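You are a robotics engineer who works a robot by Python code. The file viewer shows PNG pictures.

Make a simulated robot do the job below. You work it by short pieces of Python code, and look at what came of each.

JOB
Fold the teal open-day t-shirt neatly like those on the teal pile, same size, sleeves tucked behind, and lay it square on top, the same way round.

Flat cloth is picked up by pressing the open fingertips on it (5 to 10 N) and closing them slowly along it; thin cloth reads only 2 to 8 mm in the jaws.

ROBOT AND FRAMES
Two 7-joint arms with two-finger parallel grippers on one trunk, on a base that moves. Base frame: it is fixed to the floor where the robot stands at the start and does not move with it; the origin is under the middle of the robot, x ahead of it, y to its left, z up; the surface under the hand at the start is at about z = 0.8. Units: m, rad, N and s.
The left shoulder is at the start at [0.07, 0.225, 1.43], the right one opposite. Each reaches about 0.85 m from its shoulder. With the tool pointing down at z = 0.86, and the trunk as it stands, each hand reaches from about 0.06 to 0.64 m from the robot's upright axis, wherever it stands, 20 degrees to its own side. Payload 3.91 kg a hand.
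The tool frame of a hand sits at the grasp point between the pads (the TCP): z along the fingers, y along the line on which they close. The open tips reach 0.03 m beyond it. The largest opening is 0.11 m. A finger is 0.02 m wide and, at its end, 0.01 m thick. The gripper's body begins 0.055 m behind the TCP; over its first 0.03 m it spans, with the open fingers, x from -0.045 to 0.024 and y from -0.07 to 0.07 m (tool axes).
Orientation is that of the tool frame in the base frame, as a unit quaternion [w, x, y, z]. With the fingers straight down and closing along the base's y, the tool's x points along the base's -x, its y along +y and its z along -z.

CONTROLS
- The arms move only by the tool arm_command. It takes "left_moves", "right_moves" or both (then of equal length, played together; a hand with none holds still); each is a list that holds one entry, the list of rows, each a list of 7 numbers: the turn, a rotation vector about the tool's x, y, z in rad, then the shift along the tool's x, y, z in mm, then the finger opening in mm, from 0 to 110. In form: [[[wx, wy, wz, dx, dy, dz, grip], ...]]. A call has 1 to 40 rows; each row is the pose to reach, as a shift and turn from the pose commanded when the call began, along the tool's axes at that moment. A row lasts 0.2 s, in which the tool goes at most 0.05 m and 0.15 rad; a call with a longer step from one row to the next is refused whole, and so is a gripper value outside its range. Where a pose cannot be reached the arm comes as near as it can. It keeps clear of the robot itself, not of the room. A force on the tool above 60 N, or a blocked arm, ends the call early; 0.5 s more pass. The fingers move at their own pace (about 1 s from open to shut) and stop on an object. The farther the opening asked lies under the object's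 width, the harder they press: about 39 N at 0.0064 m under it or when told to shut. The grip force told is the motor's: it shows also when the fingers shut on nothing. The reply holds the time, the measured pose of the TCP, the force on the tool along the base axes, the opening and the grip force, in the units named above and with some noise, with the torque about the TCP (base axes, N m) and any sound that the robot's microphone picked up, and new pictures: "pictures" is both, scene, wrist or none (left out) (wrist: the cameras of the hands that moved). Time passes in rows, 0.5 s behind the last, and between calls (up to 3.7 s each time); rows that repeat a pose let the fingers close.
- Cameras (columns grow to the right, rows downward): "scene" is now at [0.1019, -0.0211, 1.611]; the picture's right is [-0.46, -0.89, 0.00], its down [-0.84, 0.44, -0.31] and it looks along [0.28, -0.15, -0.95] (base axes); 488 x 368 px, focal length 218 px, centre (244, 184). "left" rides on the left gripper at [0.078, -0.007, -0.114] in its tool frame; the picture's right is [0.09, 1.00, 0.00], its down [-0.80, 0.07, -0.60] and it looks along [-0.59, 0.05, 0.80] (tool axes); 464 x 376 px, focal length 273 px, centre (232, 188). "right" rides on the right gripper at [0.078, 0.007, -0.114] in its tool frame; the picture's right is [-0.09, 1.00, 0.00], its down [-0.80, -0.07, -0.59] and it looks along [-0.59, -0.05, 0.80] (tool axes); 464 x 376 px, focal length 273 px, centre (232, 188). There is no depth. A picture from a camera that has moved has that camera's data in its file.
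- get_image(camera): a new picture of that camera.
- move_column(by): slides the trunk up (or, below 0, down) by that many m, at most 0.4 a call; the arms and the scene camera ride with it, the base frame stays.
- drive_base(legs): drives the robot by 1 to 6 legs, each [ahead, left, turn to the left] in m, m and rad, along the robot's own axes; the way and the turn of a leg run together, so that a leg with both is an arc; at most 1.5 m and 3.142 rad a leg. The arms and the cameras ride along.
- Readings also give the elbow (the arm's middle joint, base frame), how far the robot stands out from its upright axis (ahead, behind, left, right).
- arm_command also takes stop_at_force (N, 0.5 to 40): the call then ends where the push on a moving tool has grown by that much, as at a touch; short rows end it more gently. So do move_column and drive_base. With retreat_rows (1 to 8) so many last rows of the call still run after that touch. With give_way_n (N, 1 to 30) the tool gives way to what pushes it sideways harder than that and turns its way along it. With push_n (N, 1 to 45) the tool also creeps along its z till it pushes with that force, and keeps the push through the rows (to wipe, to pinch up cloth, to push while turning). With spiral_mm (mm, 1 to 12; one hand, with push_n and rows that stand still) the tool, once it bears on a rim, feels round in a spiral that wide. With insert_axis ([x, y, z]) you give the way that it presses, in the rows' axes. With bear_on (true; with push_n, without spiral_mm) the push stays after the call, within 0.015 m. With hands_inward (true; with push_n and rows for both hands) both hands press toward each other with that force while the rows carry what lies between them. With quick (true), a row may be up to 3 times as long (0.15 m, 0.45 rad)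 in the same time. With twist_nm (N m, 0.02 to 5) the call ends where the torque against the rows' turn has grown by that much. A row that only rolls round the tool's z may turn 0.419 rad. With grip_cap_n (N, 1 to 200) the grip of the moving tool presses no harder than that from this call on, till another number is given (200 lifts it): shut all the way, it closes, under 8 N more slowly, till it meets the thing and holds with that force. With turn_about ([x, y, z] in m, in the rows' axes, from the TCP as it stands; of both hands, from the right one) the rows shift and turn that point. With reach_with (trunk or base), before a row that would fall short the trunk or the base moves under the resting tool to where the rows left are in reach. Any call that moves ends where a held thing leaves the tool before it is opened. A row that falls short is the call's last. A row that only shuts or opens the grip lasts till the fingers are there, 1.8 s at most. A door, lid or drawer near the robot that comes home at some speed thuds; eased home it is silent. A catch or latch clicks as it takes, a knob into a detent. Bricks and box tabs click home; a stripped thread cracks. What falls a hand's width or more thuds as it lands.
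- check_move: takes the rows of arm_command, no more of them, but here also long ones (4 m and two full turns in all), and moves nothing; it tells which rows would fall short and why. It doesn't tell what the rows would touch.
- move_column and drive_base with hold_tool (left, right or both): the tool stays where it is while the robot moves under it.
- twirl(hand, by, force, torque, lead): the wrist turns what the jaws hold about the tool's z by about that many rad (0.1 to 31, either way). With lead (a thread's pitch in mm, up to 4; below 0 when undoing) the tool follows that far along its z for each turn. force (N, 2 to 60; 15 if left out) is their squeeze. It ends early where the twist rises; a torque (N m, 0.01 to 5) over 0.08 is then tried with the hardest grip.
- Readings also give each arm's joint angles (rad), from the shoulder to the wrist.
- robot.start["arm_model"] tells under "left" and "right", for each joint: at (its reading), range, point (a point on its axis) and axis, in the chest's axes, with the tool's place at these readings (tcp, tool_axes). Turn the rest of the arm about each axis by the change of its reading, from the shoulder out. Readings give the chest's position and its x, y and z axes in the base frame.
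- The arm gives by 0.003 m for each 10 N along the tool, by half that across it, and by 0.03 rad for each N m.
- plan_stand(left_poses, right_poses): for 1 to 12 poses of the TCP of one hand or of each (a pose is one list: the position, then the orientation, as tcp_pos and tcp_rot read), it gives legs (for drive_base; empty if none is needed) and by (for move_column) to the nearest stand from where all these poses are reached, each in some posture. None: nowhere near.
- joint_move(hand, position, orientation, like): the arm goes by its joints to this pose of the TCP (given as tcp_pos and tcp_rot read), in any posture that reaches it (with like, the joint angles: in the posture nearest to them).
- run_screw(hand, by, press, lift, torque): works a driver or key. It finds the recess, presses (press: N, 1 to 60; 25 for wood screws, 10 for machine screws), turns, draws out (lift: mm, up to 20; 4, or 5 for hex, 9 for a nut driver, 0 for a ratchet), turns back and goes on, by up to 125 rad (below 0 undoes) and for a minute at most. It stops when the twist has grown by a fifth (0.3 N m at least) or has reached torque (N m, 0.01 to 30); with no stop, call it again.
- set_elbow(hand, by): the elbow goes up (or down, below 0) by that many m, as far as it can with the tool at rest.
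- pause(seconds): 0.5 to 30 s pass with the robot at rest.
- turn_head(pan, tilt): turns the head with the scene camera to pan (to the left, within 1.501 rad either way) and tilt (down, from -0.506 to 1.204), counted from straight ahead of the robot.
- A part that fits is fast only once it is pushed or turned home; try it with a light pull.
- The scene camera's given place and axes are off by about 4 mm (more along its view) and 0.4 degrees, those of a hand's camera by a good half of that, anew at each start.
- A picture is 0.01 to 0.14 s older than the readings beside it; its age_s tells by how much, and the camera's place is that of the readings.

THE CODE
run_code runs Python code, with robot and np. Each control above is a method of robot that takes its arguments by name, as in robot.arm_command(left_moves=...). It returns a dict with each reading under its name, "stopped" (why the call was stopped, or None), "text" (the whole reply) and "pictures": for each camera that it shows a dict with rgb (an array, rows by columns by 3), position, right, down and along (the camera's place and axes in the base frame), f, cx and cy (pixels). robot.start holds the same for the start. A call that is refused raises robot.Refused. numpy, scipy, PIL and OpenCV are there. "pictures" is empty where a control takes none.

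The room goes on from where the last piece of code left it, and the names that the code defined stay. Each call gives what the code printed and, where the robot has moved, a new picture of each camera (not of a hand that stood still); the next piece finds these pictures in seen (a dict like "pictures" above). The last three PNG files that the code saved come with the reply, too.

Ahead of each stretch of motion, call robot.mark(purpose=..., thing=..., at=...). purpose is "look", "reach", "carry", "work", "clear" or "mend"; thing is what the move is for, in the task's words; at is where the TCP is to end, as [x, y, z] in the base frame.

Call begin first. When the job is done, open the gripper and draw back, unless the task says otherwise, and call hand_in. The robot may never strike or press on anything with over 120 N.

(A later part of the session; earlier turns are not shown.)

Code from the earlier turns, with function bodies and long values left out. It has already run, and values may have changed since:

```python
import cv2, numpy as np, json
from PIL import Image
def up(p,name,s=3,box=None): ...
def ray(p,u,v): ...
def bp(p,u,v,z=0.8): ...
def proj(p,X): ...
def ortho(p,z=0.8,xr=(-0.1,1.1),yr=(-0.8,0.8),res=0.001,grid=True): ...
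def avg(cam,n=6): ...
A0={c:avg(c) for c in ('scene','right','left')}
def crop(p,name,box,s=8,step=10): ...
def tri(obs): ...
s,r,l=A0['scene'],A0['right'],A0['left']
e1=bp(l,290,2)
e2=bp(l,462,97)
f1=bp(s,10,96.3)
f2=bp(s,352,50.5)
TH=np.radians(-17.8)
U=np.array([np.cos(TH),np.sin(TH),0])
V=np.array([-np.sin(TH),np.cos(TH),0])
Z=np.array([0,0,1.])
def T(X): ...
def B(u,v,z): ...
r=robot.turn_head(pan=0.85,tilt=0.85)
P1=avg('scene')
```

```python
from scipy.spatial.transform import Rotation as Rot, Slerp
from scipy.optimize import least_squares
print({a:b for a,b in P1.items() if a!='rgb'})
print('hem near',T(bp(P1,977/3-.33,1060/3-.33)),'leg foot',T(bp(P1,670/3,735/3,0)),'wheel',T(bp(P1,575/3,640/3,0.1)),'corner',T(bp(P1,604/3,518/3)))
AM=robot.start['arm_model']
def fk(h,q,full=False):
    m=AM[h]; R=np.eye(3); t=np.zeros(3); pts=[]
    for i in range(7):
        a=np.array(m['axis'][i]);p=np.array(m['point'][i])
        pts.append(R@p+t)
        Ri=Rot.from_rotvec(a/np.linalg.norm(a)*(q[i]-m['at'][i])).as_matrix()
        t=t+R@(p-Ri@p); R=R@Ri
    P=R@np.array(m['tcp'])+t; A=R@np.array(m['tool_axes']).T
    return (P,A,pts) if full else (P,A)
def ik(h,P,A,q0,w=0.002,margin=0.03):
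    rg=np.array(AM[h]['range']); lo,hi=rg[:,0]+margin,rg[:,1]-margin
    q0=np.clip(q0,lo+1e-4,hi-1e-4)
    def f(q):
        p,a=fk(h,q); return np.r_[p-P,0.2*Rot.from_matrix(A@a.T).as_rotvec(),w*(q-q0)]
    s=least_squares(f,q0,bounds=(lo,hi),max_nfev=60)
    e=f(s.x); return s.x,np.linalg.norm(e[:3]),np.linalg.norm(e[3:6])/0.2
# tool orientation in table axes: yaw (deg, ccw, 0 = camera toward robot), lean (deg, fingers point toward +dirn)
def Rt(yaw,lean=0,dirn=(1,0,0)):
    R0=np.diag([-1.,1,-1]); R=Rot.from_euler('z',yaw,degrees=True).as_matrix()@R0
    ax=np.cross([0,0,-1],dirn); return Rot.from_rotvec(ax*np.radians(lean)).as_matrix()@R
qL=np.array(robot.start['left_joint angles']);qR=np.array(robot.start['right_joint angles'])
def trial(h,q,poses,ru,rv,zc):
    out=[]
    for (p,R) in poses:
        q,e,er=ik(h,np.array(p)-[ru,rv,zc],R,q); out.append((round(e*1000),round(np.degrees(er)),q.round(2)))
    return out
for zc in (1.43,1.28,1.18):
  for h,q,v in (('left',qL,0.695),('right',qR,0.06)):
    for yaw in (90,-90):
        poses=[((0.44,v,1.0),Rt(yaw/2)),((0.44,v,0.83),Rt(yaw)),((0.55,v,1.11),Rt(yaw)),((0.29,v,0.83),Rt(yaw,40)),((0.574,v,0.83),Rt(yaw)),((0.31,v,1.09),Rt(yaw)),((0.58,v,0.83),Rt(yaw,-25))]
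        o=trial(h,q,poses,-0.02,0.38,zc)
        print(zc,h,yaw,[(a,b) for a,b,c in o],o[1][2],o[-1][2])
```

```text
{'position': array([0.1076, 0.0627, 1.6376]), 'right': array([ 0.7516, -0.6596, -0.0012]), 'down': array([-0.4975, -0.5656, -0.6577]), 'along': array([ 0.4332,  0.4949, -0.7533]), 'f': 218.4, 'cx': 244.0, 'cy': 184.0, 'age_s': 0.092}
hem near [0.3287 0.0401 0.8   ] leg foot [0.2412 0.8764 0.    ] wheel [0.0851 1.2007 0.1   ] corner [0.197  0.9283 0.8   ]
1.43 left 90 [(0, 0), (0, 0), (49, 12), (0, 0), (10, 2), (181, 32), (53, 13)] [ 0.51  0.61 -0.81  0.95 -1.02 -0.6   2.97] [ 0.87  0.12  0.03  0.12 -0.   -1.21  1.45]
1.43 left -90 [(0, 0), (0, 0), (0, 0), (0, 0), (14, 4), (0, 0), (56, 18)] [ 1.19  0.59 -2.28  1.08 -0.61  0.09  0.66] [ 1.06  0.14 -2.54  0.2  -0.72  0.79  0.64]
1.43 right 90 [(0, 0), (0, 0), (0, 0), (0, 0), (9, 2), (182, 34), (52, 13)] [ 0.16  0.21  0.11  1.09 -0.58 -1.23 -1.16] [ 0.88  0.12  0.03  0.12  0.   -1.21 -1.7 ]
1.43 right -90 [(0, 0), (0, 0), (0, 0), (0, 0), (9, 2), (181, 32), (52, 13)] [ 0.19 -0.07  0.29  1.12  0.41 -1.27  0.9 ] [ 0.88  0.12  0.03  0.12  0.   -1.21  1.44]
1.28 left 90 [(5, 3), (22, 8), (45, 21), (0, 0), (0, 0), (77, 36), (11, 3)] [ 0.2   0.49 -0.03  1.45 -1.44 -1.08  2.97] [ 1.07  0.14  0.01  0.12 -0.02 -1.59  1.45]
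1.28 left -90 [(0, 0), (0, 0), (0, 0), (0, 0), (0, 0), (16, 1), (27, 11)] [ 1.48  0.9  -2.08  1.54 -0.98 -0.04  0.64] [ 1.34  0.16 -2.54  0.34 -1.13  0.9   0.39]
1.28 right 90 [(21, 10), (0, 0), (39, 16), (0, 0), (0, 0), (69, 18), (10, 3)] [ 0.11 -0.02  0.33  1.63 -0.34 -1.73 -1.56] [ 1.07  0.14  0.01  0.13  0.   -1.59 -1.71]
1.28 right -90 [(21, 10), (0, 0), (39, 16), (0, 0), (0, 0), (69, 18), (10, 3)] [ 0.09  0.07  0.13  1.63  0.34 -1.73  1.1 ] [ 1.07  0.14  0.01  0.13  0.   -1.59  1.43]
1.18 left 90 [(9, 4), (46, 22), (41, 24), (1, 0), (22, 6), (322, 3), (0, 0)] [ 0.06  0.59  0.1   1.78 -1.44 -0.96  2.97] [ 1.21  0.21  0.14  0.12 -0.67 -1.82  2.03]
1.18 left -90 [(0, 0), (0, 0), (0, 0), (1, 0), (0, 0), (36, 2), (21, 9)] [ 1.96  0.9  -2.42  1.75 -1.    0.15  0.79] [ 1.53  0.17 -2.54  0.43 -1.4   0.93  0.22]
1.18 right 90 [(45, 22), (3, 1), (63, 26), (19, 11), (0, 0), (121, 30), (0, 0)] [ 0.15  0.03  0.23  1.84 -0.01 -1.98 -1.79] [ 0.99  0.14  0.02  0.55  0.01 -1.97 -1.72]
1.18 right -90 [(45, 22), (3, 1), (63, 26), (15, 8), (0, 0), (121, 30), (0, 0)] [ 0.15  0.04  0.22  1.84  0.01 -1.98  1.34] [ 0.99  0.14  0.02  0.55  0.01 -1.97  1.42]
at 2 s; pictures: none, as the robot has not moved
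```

```python
rng=np.random.default_rng(0)
def sols(h,P,R,n=25):
    rg=np.array(AM[h]['range']);out=[]
    for i in range(n):
        q,e,er=ik(h,P,R,rng.uniform(rg[:,0],rg[:,1]),w=0.0005,margin=0.1)
        if e<0.001 and er<0.01: out.append((fk(h,q,True)[2][3],q))
    return sorted(out,key=lambda t:-t[0][2])
for el,q in sols('right',np.array([0.44,-0.32,0.9-1.33]),Rt(90),30): print(el.round(2),q.round(2))
```

```text
[ 0.27 -0.45  0.03] [ 1.78  0.86 -2.47  1.7  -0.83  0.05  0.8 ]
[ 0.22 -0.48 -0.07] [ 1.14  1.04 -1.55  1.62 -1.23 -0.23  0.54]
[ 0.2  -0.47 -0.11] [ 0.86  1.01 -1.16  1.59 -1.37 -0.36  0.47]
[ 0.2  -0.47 -0.11] [ 0.86  1.01 -1.16  1.59 -1.37 -0.36  0.47]
[ 0.2  -0.47 -0.11] [ 0.86  1.01 -1.16  1.59 -1.37 -0.36  0.47]
[ 0.15 -0.18 -0.28] [ 0.24 -0.2   0.67  1.64 -1.15 -1.91 -1.07]
[ 0.11 -0.3  -0.29] [ 0.09  0.25 -0.12  1.67  1.01 -1.87 -2.46]
[ 0.1  -0.27 -0.3 ] [ 0.04  0.13  0.05  1.73  0.57 -1.81 -2.18]
[ 0.11 -0.21 -0.3 ] [ 0.07 -0.07  0.39  1.74 -0.43 -1.8  -1.54]
[ 0.09 -0.25 -0.3 ] [ 0.03  0.08  0.13  1.75  0.33 -1.8  -2.02]
[ 0.09 -0.25 -0.3 ] [ 0.02  0.05  0.18  1.75  0.2  -1.79 -1.94]
at 2 s; pictures: none, as the robot has not moved
```

```python
def tipP(u,v,h,R,z0=0.8): return np.array([u,v,z0+h])-0.03*R[:,2]
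q0=np.array([1.45,0.9,-2.0,1.55,-1.0,-0.05,0.64])
for zc in (1.43,1.36,1.30,1.25):
  for ru in (0.0,-0.03):
    h,yaw,v='left',-90,0.69
    keys=[(0.44,0.0,0),(0.58,0.26,0),(0.58,0.26,15),(0.285,0.01,40),(0.534,0,0),(0.45,0.2,0),(0.30,0.25,0),(0.29,0.25,10),(0.51,0.01,-20),(0.55,0.04,-20),(0.51,0.01,-30)]
    poses=[(tipP(u,v,hh,Rt(yaw,ln)),Rt(yaw,ln)) for u,hh,ln in keys]
    o=trial(h,q0,poses,ru,0.375,zc)
    print(zc,ru,[(a,b) for a,b,c in o],o[6][2],o[8][2])
```

```text
1.43 0.0 [(0, 0), (0, 0), (0, 0), (0, 0), (0, 0), (0, 0), (0, 0), (0, 0), (16, 6), (23, 8), (34, 13)] [ 2.04  1.42 -2.43  2.28 -1.22 -0.2   0.8 ] [ 1.04  0.15 -2.54  0.24 -0.84  0.82  0.57]
1.43 -0.03 [(0, 0), (0, 0), (0, 0), (0, 0), (1, 0), (0, 0), (0, 0), (0, 0), (27, 9), (34, 12), (45, 16)] [ 2.12  1.28 -2.54  2.2  -1.13 -0.12  0.82] [ 1.05  0.14 -2.54  0.22 -0.79  0.81  0.6 ]
1.36 0.0 [(0, 0), (0, 0), (0, 0), (0, 0), (0, 0), (0, 0), (1, 0), (8, 2), (3, 1), (11, 5), (21, 8)] [ 2.43  1.46 -2.54  2.38 -1.44 -0.02  0.87] [ 1.18  0.16 -2.54  0.33 -1.05  0.87  0.44]
1.36 -0.03 [(0, 0), (0, 0), (0, 0), (0, 0), (0, 0), (0, 0), (0, 0), (0, 0), (12, 5), (21, 8), (31, 12)] [ 2.24  1.37 -2.36  2.28 -1.39  0.01  0.86] [ 1.18  0.15 -2.54  0.3  -1.    0.86  0.47]
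1.3 0.0 [(0, 0), (0, 0), (0, 0), (0, 0), (0, 0), (0, 0), (22, 2), (37, 6), (0, 0), (5, 2), (13, 6)] [ 2.59  1.26 -2.54  2.4  -1.44  0.21  1.01] [ 1.44  0.3  -2.54  0.73 -1.05  0.79  0.55]
1.3 -0.03 [(0, 0), (0, 0), (0, 0), (0, 0), (0, 0), (0, 0), (7, 1), (22, 3), (5, 2), (14, 6), (23, 9)] [ 2.59  1.27 -2.54  2.31 -1.44  0.21  0.92] [ 1.31  0.17 -2.54  0.37 -1.17  0.9   0.36]
1.25 0.0 [(0, 0), (0, 0), (0, 0), (0, 0), (0, 0), (0, 0), (33, 4), (44, 7), (0, 0), (2, 1), (9, 4)] [ 2.77  1.12 -2.54  2.42 -1.44  0.41  1.08] [ 1.6   0.36 -2.54  0.91 -1.09  0.77  0.57]
1.25 -0.03 [(0, 0), (0, 0), (0, 0), (0, 0), (0, 0), (0, 0), (21, 2), (32, 4), (1, 0), (11, 5), (18, 8)] [ 2.73  1.14 -2.54  2.31 -1.44  0.39  0.97] [ 1.44  0.2  -2.54  0.49 -1.27  0.91  0.32]
at 2 s; pictures: none, as the robot has not moved
```

```python
def leg_to(cur,tgt):
    th=tgt[2]-cur[2]; D=np.array(tgt[:2])-np.array(cur[:2]); a=-(cur[2]+th/2)
    v=np.array([[np.cos(a),-np.sin(a)],[np.sin(a),np.cos(a)]])@D/np.sinc(th/2/np.pi)
    return [float(v[0]),float(v[1]),float(th)]
tg=B(-0.005,0.375,0)
leg=leg_to(r['robot x, y, heading'],[tg[0],tg[1],TH]); print(leg)
robot.mark(purpose="reach",thing="teal open-day t-shirt",at=B(0.405,0.75,1.062).tolist())
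r=robot.drive_base(legs=[leg]); print(r['stopped'],r['robot x, y, heading'])
r=robot.turn_head(pan=0.0,tilt=0.95)
print(r['text'])
def orthoT(p,z=0.8,ur=(0.1,1.0),vr=(-0.45,0.95),res=0.001,grid=0.1,gain=1.25):
    us=np.arange(ur[1],ur[0],-res); vs=np.arange(vr[1],vr[0],-res)
    VV,UU=np.meshgrid(vs,us)
    P=UU[...,None]*U+VV[...,None]*V+z*Z
    uv=proj(p,P).astype(np.float32)
    im=cv2.remap(np.asarray(p['rgb']).astype(np.uint8),uv[...,0],uv[...,1],cv2.INTER_CUBIC)
    im=np.clip(im*gain,0,255).astype(np.uint8)
    if grid:
        ov=im.copy()
        for x in np.arange(np.ceil(ur[0]/grid)*grid,ur[1],grid):
            rr=int(round((ur[1]-x)/res)); cv2.line(ov,(0,rr),(im.shape[1],rr),(255,255,255),1)
        for y in np.arange(np.ceil(vr[0]/grid)*grid,vr[1],grid):
            c=int(round((vr[1]-y)/res)); cv2.line(ov,(c,0),(c,im.shape[0]),(255,255,255),1)
        im=cv2.addWeighted(im,0.7,ov,0.3,0)
        for x in np.arange(np.ceil(ur[0]/grid)*grid,ur[1],grid): cv2.putText(im,'%.2f'%x,(2,int((ur[1]-x)/res)-2),0,0.45,(255,255,0),1)
        for y in np.arange(np.ceil(vr[0]/grid)*grid,vr[1],grid): cv2.putText(im,'%.2f'%y,(int((vr[1]-y)/res)+2,12),0,0.45,(255,255,0),1)
    return im
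def sv(im,n): Image.fromarray(im).save(n)
P2=avg('scene'); sv(orthoT(P2),'a.png'); up(P2,'b.png',3)
```

```text
[0.04862071320440352, 0.3735767947631335, -0.31466860685499065]
None [0.1038, 0.3617, -0.318]
clock: 6.9
left_tcp_pos: [0.6107, 0.5897, 1.0619]
left_tcp_rot: [-0.001, 0.157, 0.988, -0.001]
left_contact_force: [-1.5, -0.5, 0.9]
left_torque: [-0.14, -0.21, 0.05]
left_finger_gap: 0.1099
left_finger_force: 0.2
left_joint angles: [1.532, 1.288, -1.869, 1.841, -1.248, -0.099, 2.11]
left_elbow: [0.426, 0.791, 1.42]
right_tcp_pos: [0.5247, 0.2167, 1.0873]
right_tcp_rot: [-0.001, 0.157, 0.988, -0.001]
right_contact_force: [0.6, -0.3, 0.6]
right_torque: [-0.19, 0.2, 0.01]
right_finger_gap: 0.1099
right_finger_force: 0.1
right_joint angles: [0.218, -0.122, -0.518, 1.758, 0.007, -2.007, 0.524]
right_elbow: [0.193, 0.145, 1.145]
trunk travel left (down, up): [-0.925, 0.015]
robot x, y, heading: [0.1038, 0.3617, -0.318]
stands out: [0.5, 0.26, 0.58, 0.28]
chest position: [0.1106, 0.363, 1.4301]
chest axes: [[0.9502, -0.3117, -0.0033], [0.3117, 0.9502, -0.002], [0.0038, 0.0008, 1.0]]
head pan, tilt: [0.0, 0.948]
at 7 s; pictures: scene, right, left, a.png, b.png
```

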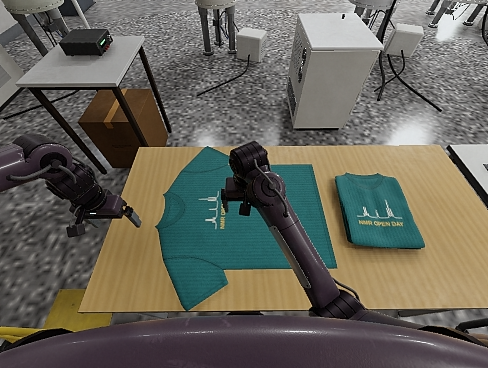

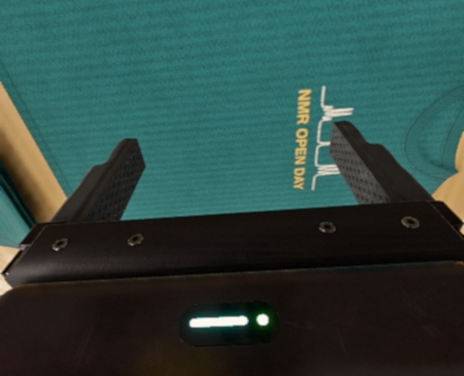

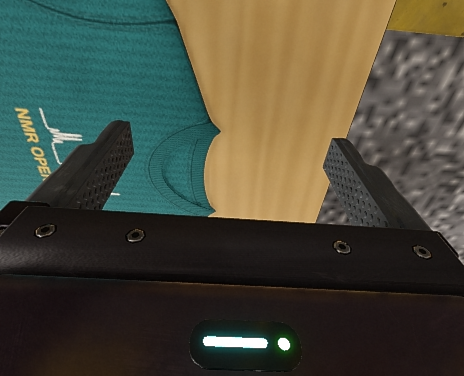

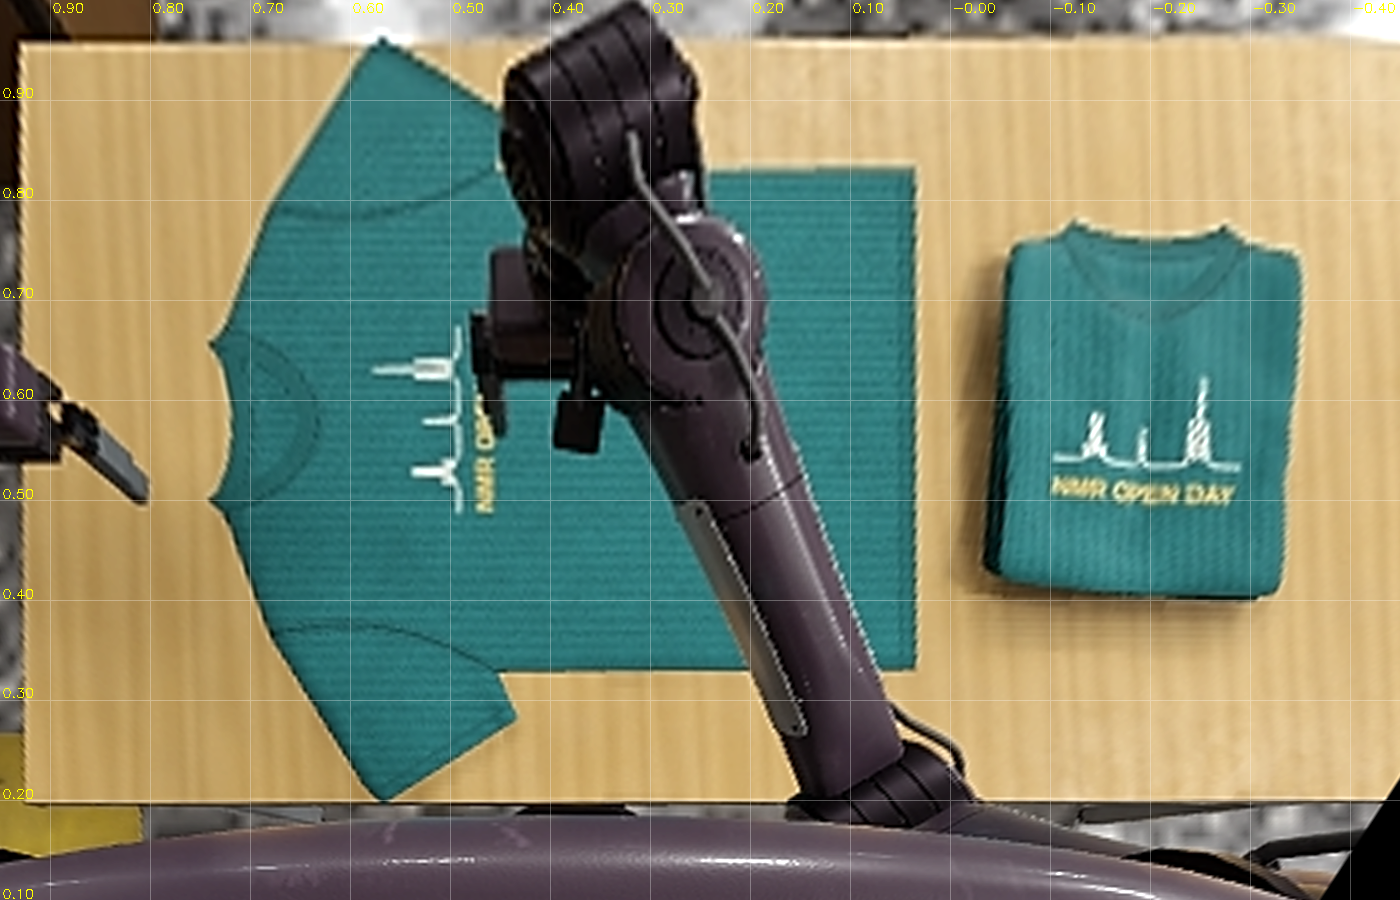

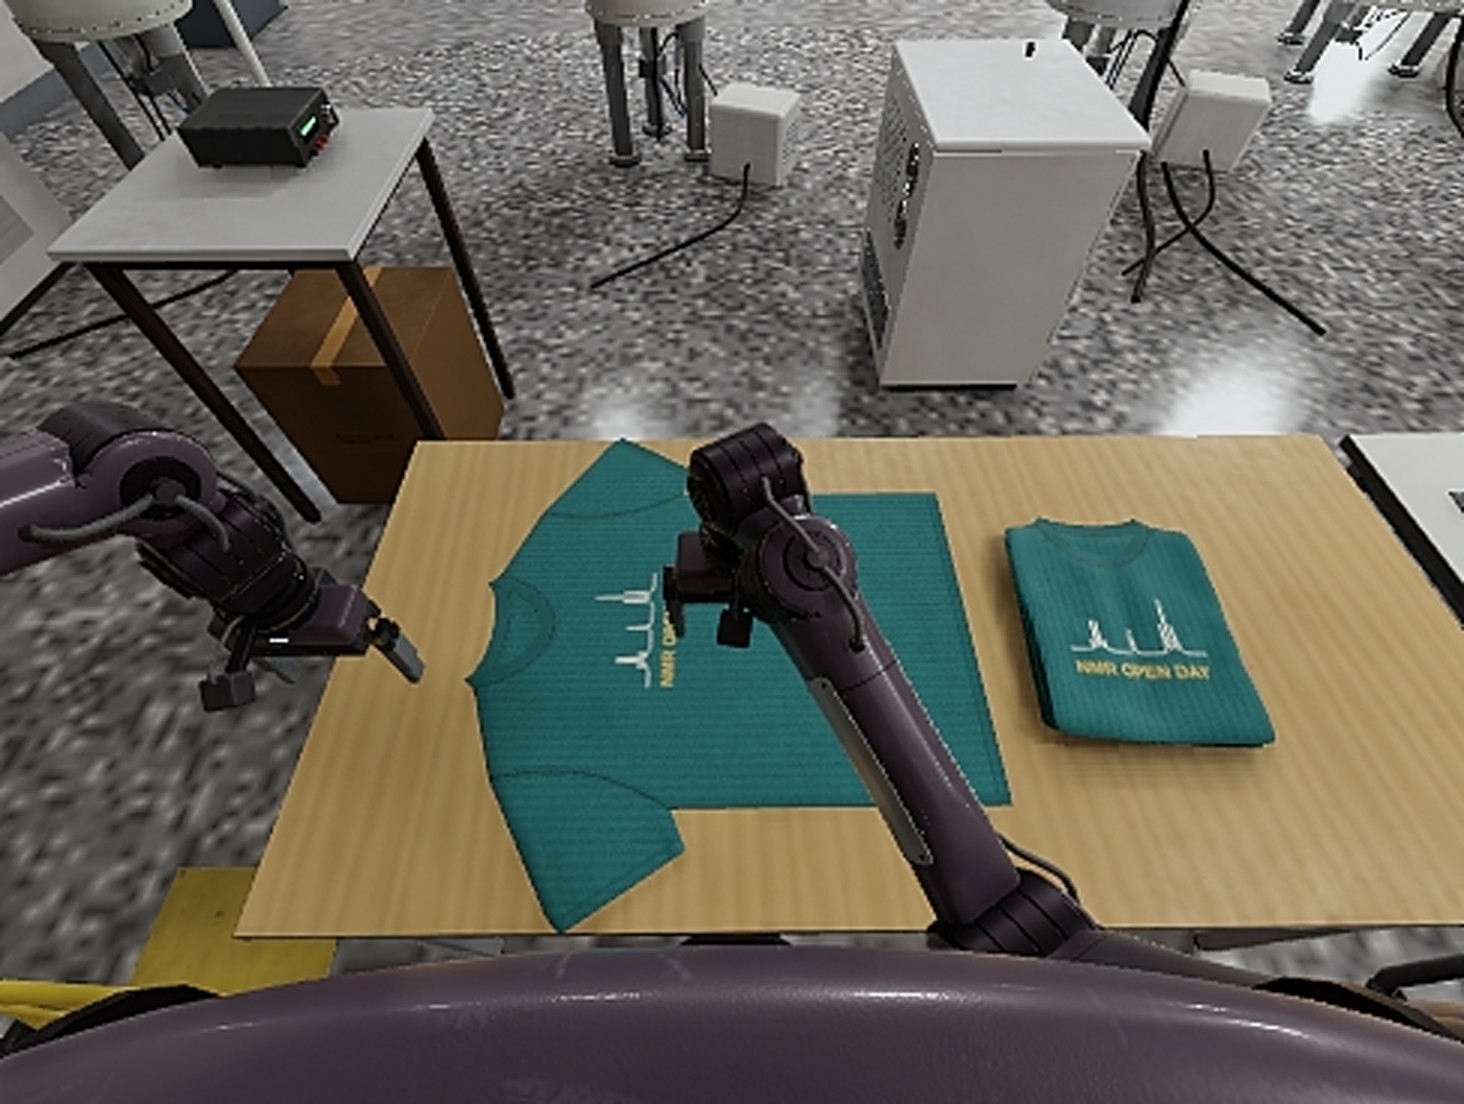

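```python
L2=avg('left');R2=avg('right')
sv(orthoT(L2,ur=(0.3,0.7),vr=(0.4,0.95),res=0.0005,grid=0.05),'a.png')
crop(P2,'b.png',(320,160,440,260),10)
crop(L2,'c.png',(120,90,250,225),8)
```

```text
at 7 s; pictures: a.png, b.png, c.png
```

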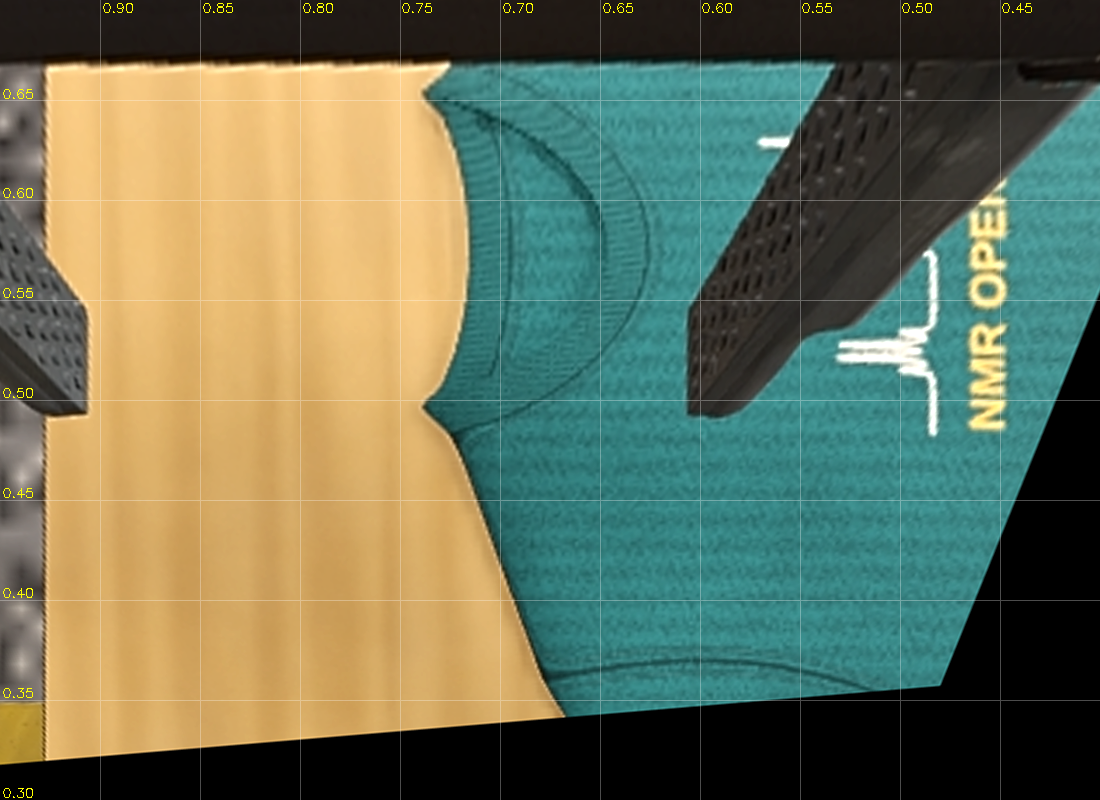

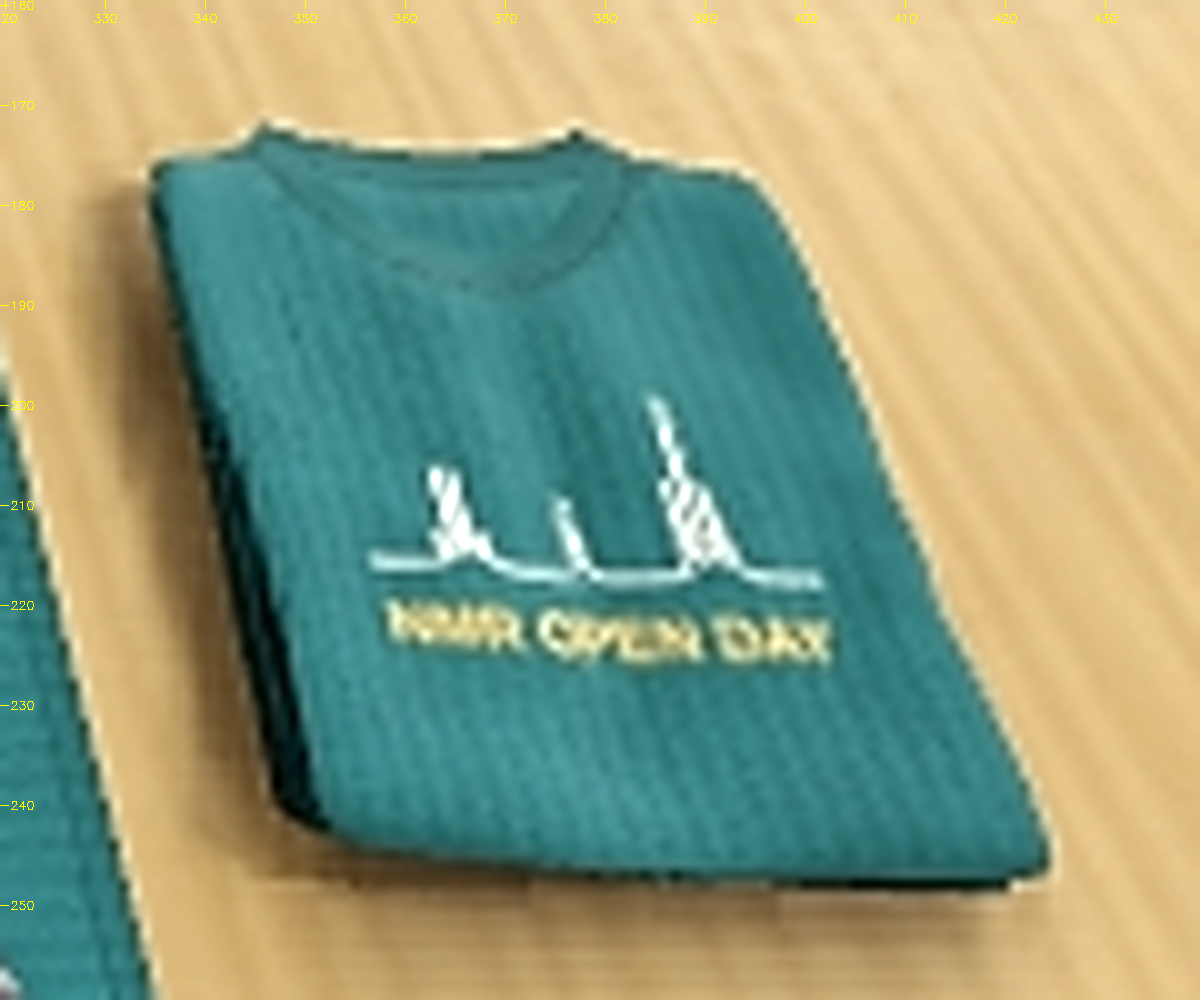

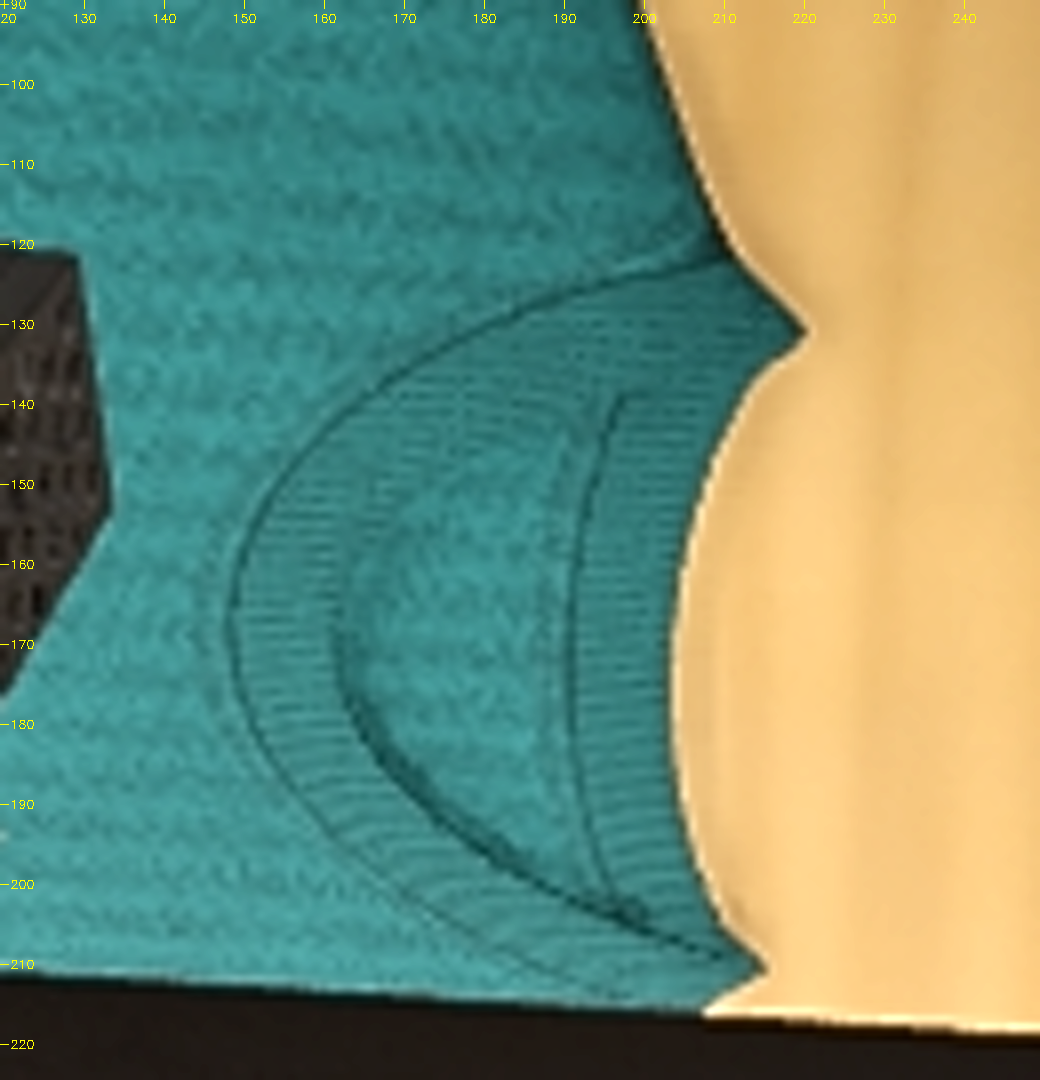

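```python
s=A0['scene']
for n,a,b in (('n1',(244.3,96.3),(345.8,171.8)),('n2',(277.3,92.3),(377.3,172.2)),('p1',(247.6,142.9),(356.5,215.5)),('p2',(292,138.3),(401.8,217.6)),('peak',(278.5,121.6),(384.8,199.2))):
    X,e=tri([(s,*a),(P2,*b)]); print(n,T(X),e)
for n,(u,v) in dict(FL=(335,176),FR=(395.5,178),NR=(424.5,246),NL=(352,243),ML=(343,203),MR=(410,210),NM=(385,246.5)).items(): print(n,T(bp(P2,u,v,0.84)))
print('bottom left',T(bp(P2,347,239,0.805)),T(bp(P2,339,202,0.805)))
# ---- helpers
ST={}
def upd(r):
    for k,v in r.items():
        if k!='pictures': ST[k]=v
    return r
upd(r)
RT=np.stack([U,V,Z],1)   # table -> base
def q2R(q): return Rot.from_quat([q[1],q[2],q[3],q[0]]).as_matrix()
def R2q(R): x,y,z,w=Rot.from_matrix(R).as_quat(); return [float(w),float(x),float(y),float(z)]
def meas(h): return RT.T@np.array(ST[h+'_tcp_pos']),RT.T@q2R(ST[h+'_tcp_rot'])
CMD={h:meas(h) for h in ('left','right')}
def rows(h,poses,grips,ref=None):
    p0,R0=ref or CMD[h]; out=[]
    for (p,R),g in zip(poses,grips):
        out.append([float(x) for x in np.r_[Rot.from_matrix(R0.T@R).as_rotvec(),1000*R0.T@(np.array(p)-p0),g]])
    return out
def show():
    print('stopped:',ST['stopped'],'t',ST['clock'],'chest z',ST['chest position'][2])
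    for h in ('left','right'):
        p,R=meas(h); print(h,'tcp',p,'tip',p+0.03*R[:,2],'z',R[:,2].round(2),'F',RT.T@np.array(ST[h+'_contact_force']),'gap',ST[h+'_finger_gap'],ST[h+'_finger_force'],'q',ST[h+'_joint angles'])
def seg(a,b,n,ease=True):
    sl=Slerp([0,1],Rot.from_matrix([a[1],b[1]])); out=[]
    for i in range(1,n+1):
        t=i/n
        if ease: t=0.5*t+0.5*(0.5-0.5*np.cos(np.pi*t))
        out.append((np.array(a[0])*(1-t)+np.array(b[0])*t,sl(min(t,1)).as_matrix()))
    return out
show()
gl=(np.array([0.4385,0.681,0.87]),Rt(-90)); gr=(np.array([0.4395,0.056,0.87]),Rt(90))
pl=seg(CMD['left'],gl,16); pr=seg(CMD['right'],gr,16)
print(robot.check_move(left_moves=[rows('left',pl,[50]*16)],right_moves=[rows('right',pr,[50]*16)])['text'])
```

```text
n1 [ 0.7545 -0.1043  0.8293] [0.0019, 0.0019]
n2 [ 0.7499 -0.2499  0.8311] [0.0019, 0.0019]
p1 [ 0.5202 -0.0772  0.8426] [0.0014, 0.0014]
p2 [ 0.5098 -0.2548  0.8437] [0.0009, 0.0009]
peak [ 0.5943 -0.2184  0.8448] [0.0016, 0.0016]
FL [ 0.7242 -0.0425  0.84  ]
FR [ 0.7112 -0.3145  0.84  ]
NR [ 0.3961 -0.2926  0.84  ]
NL [ 0.4092 -0.0274  0.84  ]
ML [ 0.5816 -0.0405  0.84  ]
MR [ 0.5468 -0.3066  0.84  ]
NM [ 0.3951 -0.1455  0.84  ]
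bottom left [ 0.4384 -0.0305  0.805 ] [ 0.6073 -0.0429  0.805 ]
stopped: None t 6.9 chest z 1.4301
left tcp [0.4012 0.7482 1.0619] tip [0.4011 0.7481 1.0319] z [-0. -0. -1.] F [-1.2753 -0.9346  0.9   ] gap 0.1099 0.2 q [1.532, 1.288, -1.869, 1.841, -1.248, -0.099, 2.11]
right tcp [0.4333 0.3667 1.0873] tip [0.4333 0.3667 1.0573] z [-0. -0. -1.] F [ 0.663  -0.1022  0.6   ] gap 0.1099 0.1 q [0.218, -0.122, -0.518, 1.758, 0.007, -2.007, 0.524]
right hand would fall short: row 1, 2, 3, 4, 5, 6, 7, 8, 9, 10, 11, 12, 13, 14, 15, 16 (row 1: the arm would meet the robot's body; short by 0.01 m and 0.035 rad; another posture of the arm reaches the last pose; with reach_with the robot looks for a place from which the rows are in reach)
at 7 s; pictures: scene
```

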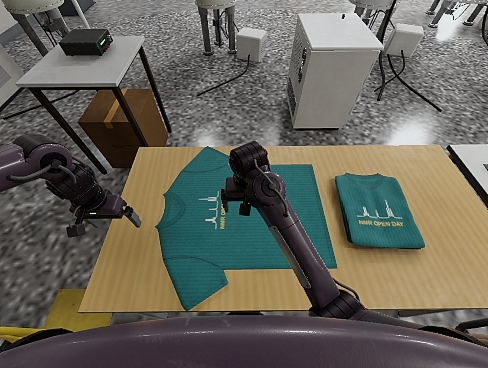

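```python
def chest():
    return RT.T@np.array(ST['chest position']),RT.T@np.array(ST['chest axes']).T
def ikT(h,p,R,q0,**k):
    c,A=chest(); return ik(h,A.T@(np.array(p)-c),A.T@R,np.array(q0),**k)
def fkT(h,q):
    c,A=chest(); p,R,pts=fk(h,q,True); return c+A@p,A@R,[c+A@x for x in pts]
print(fkT('right',ST['right_joint angles'])[0],meas('right')[0])
pre=(np.array([0.4395,0.056,0.99]),Rt(90))
qq,e,er=ikT('right',*pre,[1.35,1.0,-1.9,1.6,-1.05,-0.1,0.6]); print(qq,e,er)
qa=np.array(ST['right_joint angles'])
for t in np.linspace(0,1,9):
    p,R,pts=fkT('right',qa+(qq-qa)*t); print(p,R[:,2].round(2),pts[3].round(2))
```

```text
[0.4294 0.3646 1.0886] [0.4333 0.3667 1.0873]
[ 1.378   0.9848 -1.899   1.5986 -1.0841 -0.1192  0.5958] 4.653275286853512e-07 5.233350885284001e-06
[0.4294 0.3646 1.0886] [ 0. -0. -1.] [0.14 0.2  1.14]
[0.4857 0.3817 1.1069] [ 0.35 -0.06 -0.94] [0.18 0.16 1.16]
[0.5215 0.4006 1.1162] [ 0.58 -0.01 -0.81] [0.21 0.12 1.18]
[0.5391 0.4074 1.1061] [ 0.68  0.08 -0.73] [0.24 0.08 1.2 ]
[0.5441 0.3882 1.0766] [ 0.67  0.16 -0.73] [0.26 0.04 1.24]
[0.5399 0.3354 1.0382] [ 0.58  0.18 -0.79] [0.27 0.   1.28]
[0.5243 0.2523 1.0049] [ 0.43  0.13 -0.89] [ 0.27 -0.03  1.32]
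[0.4919 0.1525 0.9878] [ 0.23  0.05 -0.97] [ 0.26 -0.06  1.36]
[0.4395 0.056  0.99  ] [-0.  0. -1.] [ 0.23 -0.09  1.39]
at 7 s; pictures: none, as the robot has not moved
```

```python
def toB(p): return (RT@np.array(p)).tolist()
def go(pl=None,pr=None,gl=None,gr=None,check=True,**kw):
    a={}
    for h,ps,g in (('left',pl,gl),('right',pr,gr)):
        if ps is not None:
            if np.isscalar(g): g=[g]*len(ps)
            a[h+'_moves']=[rows(h,ps,g)]
    if check:
        t=robot.check_move(**a)['text']
        if 'fall short' in t and 'would fall short' in t: print('CHECK:',t); raise RuntimeError('short')
    r=upd(robot.arm_command(**a,**kw))
    for h,ps in (('left',pl),('right',pr)):
        if ps is not None:
            CMD[h]=ps[-1] if (r['stopped'] is None and 'push_n' not in kw) else meas(h)
    return r
UF1=0.438
robot.mark(purpose="reach",thing="near side of the teal t-shirt, at hem and shoulder",at=toB([UF1,0.056,0.832]))
pre=(np.array([UF1,0.056,0.98]),Rt(90))
r=upd(robot.joint_move(hand='right',position=toB(pre[0]),orientation=R2q(RT@pre[1]),like=[float(x) for x in qq]))
CMD['right']=pre; show()
gl=(np.array([UF1,0.681,0.85]),Rt(-90)); gr=(np.array([UF1,0.056,0.85]),Rt(90))
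n=14
pl=seg(CMD['left'],gl,n); pr=seg(CMD['right'],gr,n)
g=list(np.linspace(104,50,n-4))+[50]*4
print(robot.check_move(left_moves=[rows('left',pl,g)],right_moves=[rows('right',pr,g)])['text'])
```

```text
stopped: None t 10.5 chest z 1.4299
left tcp [0.4014 0.7473 1.0622] tip [0.4013 0.7472 1.0322] z [-0. -0. -1.] F [-2.2275 -1.2403  1.5   ] gap 0.1099 0.0 q [1.532, 1.292, -1.869, 1.841, -1.248, -0.098, 2.107]
right tcp [0.4378 0.0564 0.9798] tip [0.4378 0.0564 0.9498] z [-0. -0. -1.] F [1.0203 0.7477 0.9   ] gap 0.1099 0.0 q [1.319, 0.997, -1.848, 1.6, -1.084, -0.152, 0.581]
every row is in reach
at 10 s; pictures: scene, right
```

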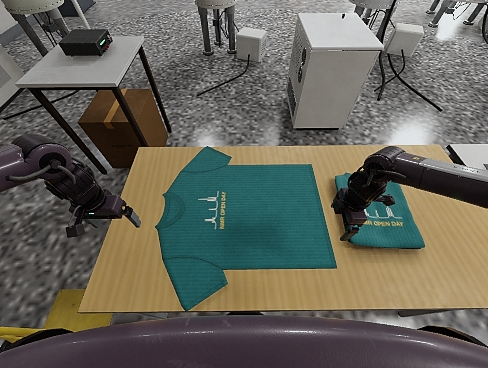

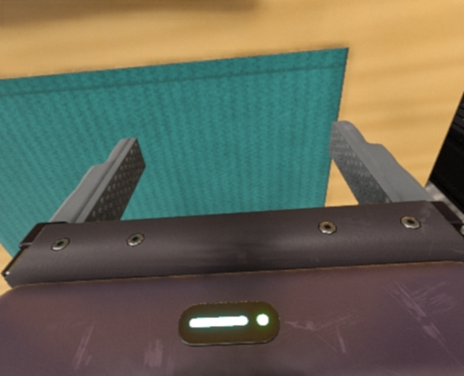

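```python
p=seen['right']; c1=T(bp(p,349,47.5,0.802)); print('hem corner',c1,'hem',T(bp(p,0,80,0.802)),'side',T(bp(p,324,203,0.802)))
P3=avg('scene'); sv(orthoT(P3),'a.png')
if abs(c1[0]-0.324)<0.006 and abs(c1[1]-0.038)<0.006:
    r=go(pl,pr,g,g); show()
```

```text
hem corner [0.3237 0.0358 0.802 ] hem [0.6752 0.0351 0.802 ] side [0.3261 0.2295 0.802 ]
stopped: None t 14.3 chest z 1.4304
left tcp [0.4368 0.6798 0.8507] tip [0.4369 0.6798 0.8207] z [ 0.  0. -1.] F [-1.1391 -0.0506  1.4   ] gap 0.0499 0.1 q [1.192, 0.724, -2.135, 1.276, -0.709, -0.065, 0.614]
right tcp [0.4377 0.0559 0.8497] tip [0.4376 0.0558 0.8197] z [-0. -0. -1.] F [ 0.462 -1.112  2.   ] gap 0.0504 0.1 q [1.061, 0.77, -1.894, 1.213, -0.812, -0.124, 0.454]
at 14 s; pictures: scene, right, left, a.png
```

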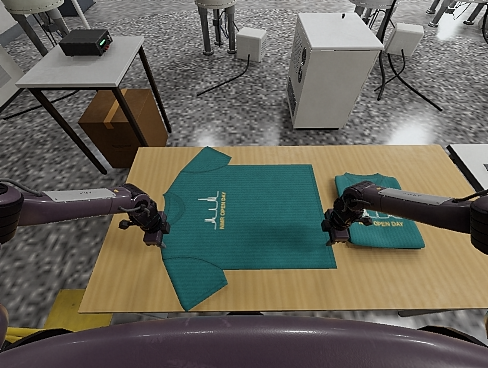

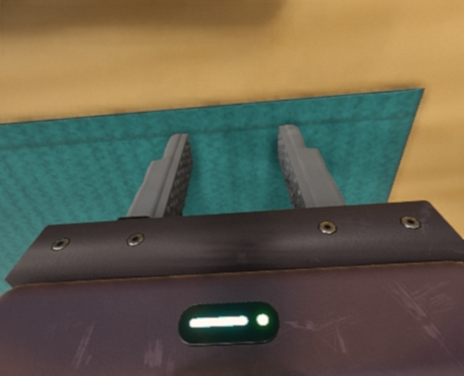

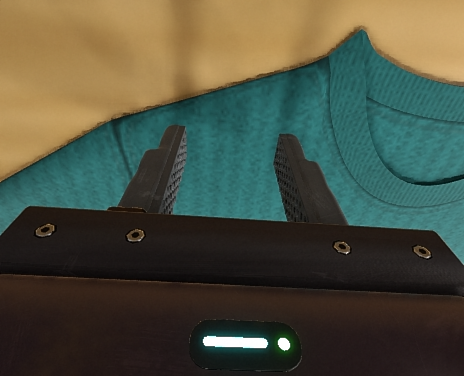

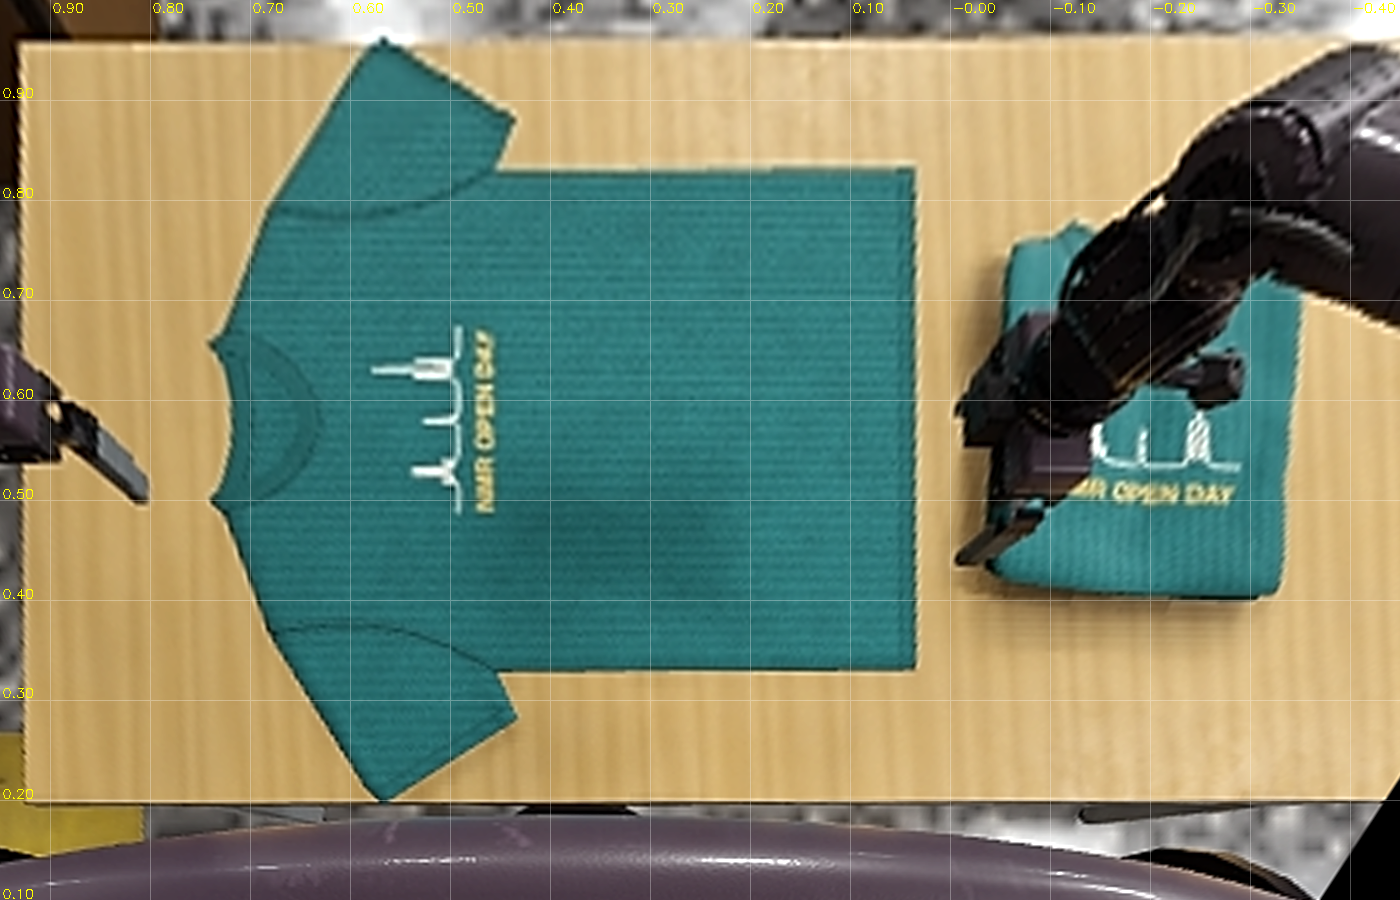

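```python
robot.mark(purpose="work",thing="pinch the near fold line of the teal t-shirt",at=toB([UF1,0.056,0.832]))
def down(h,d): p,R=CMD[h]; return (p+d*R[:,2],R)
ds=[0.006,0.010,0.012,0.012,0.012,0.012,0.012]
r=go([down('left',d) for d in ds],[down('right',d) for d in ds],50,50,push_n=8); show()
print(r['text'][:600])
FL,FR=ST['left_contact_force'][2],ST['right_contact_force'][2]
if min(FL,FR)>4.5:
    gs=[46,42,38,34,30,26,22,18,14,10,5,0,0]
    z=[[[0,0,0,0,0,0,g] for g in gs]]
    r=upd(robot.arm_command(left_moves=z,right_moves=z,push_n=8)); show()
```

```text
stopped: None t 16.1 chest z 1.4305
left tcp [0.4369 0.68   0.8323] tip [0.437  0.68   0.8023] z [ 0. -0. -1.] F [-2.6179  0.6299  9.    ] gap 0.0499 0.0 q [1.143, 0.681, -2.131, 1.194, -0.681, -0.042, 0.599]
right tcp [0.4377 0.0554 0.8355] tip [0.4377 0.0553 0.8055] z [-0. -0. -1.] F [ 0.4009 -0.9216  1.9   ] gap 0.0504 0.0 q [1.031, 0.733, -1.895, 1.15, -0.787, -0.108, 0.438]
clock: 16.1
left_tcp_pos: [0.6239, 0.5139, 0.8323]
left_tcp_rot: [0.001, 0.808, 0.589, 0.0]
left_contact_force: [-2.3, 1.4, 9.0]
left_mean force: [-1.24, 0.41, 4.59]
left_torque: [-0.22, -0.01, -0.01]
left_finger_gap: 0.0499
left_finger_force: 0.0
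left_joint angles: [1.143, 0.681, -2.131, 1.194, -0.681, -0.042, 0.599]
left_elbow: [0.503, 0.653, 1.32]
right_tcp_pos: [0.4337, -0.0811, 0.8355]
right_tcp_rot: [-0.002, -0.589, 0.808, 0.0]
right_contact_force: [0.1, -1.0, 1.9]
right_mean force: [0.34, -1.26, 2.29]
right_torque: [0.01, 0.01, 0.02]
right_finger_gap: 0.0504
right_finger_force: 0.0
righ
at 16 s; pictures: scene, right, left
```

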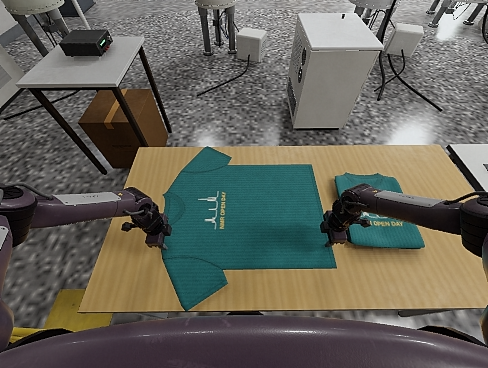

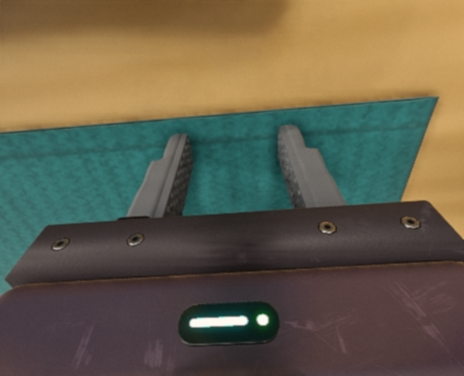

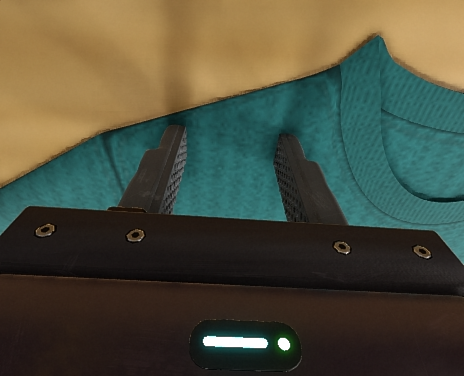

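```python
z=[[[0,0,0,0,0,d,50] for d in (2,3,3,3,3)]]
r=upd(robot.arm_command(right_moves=z,push_n=8)); show()
FL,FR=ST['left_contact_force'][2],ST['right_contact_force'][2]
if min(FL,FR)>5.5:
    gs=[46,42,38,34,30,26,22,18,14,10,5,0,0]
    z=[[[0,0,0,0,0,0,g] for g in gs]]
    r=upd(robot.arm_command(left_moves=z,right_moves=z,push_n=8)); show()
```

```text
stopped: None t 17.3 chest z 1.4305
left tcp [0.4369 0.6801 0.8323] tip [0.437  0.6801 0.8023] z [ 0. -0. -1.] F [-2.2711  0.5312  8.7   ] gap 0.0499 0.1 q [1.143, 0.679, -2.131, 1.19, -0.682, -0.04, 0.599]
right tcp [0.4374 0.0555 0.8326] tip [0.4373 0.0554 0.8026] z [-0. -0. -1.] F [ 0.1493 -0.7923  7.7   ] gap 0.0504 0.2 q [1.025, 0.726, -1.895, 1.134, -0.78, -0.105, 0.435]
stopped: None t 27.9 chest z 1.4305
left tcp [0.438  0.6796 0.8324] tip [0.4379 0.6795 0.8024] z [-0. -0. -1.] F [ 0.6254 -0.6394  8.2   ] gap 0.0048 6.9 q [1.14, 0.677, -2.124, 1.183, -0.688, -0.035, 0.593]
right tcp [0.4382 0.0562 0.8327] tip [0.4381 0.0562 0.8027] z [-0. -0. -1.] F [ 0.4961 -0.891   6.2   ] gap 0.0037 38.9 q [1.021, 0.726, -1.887, 1.133, -0.784, -0.105, 0.431]
at 28 s; pictures: scene, right, left
```

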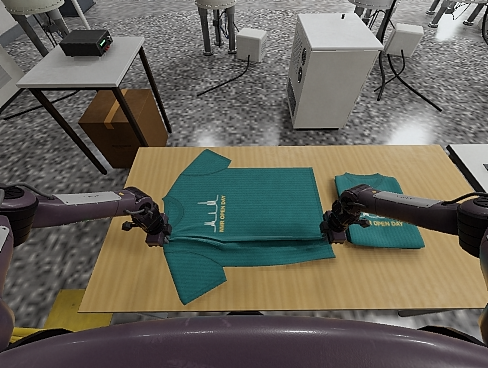

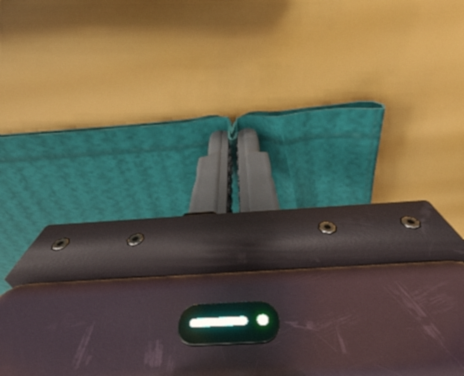

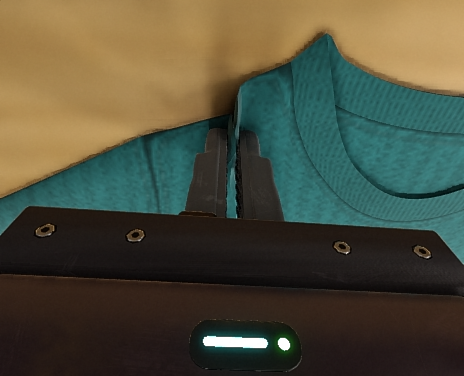

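```python
L=avg('left');R_=avg('right');P4=avg('scene')
crop(R_,'a.png',(170,80,400,200),6); crop(L,'b.png',(150,50,330,220),6); sv(orthoT(P4),'c.png')
r=robot.get_image(camera='left'); print({k:v for k,v in r.items() if 'finger' in k})
```

```text
{}
at 28 s; pictures: a.png, b.png, c.png
```

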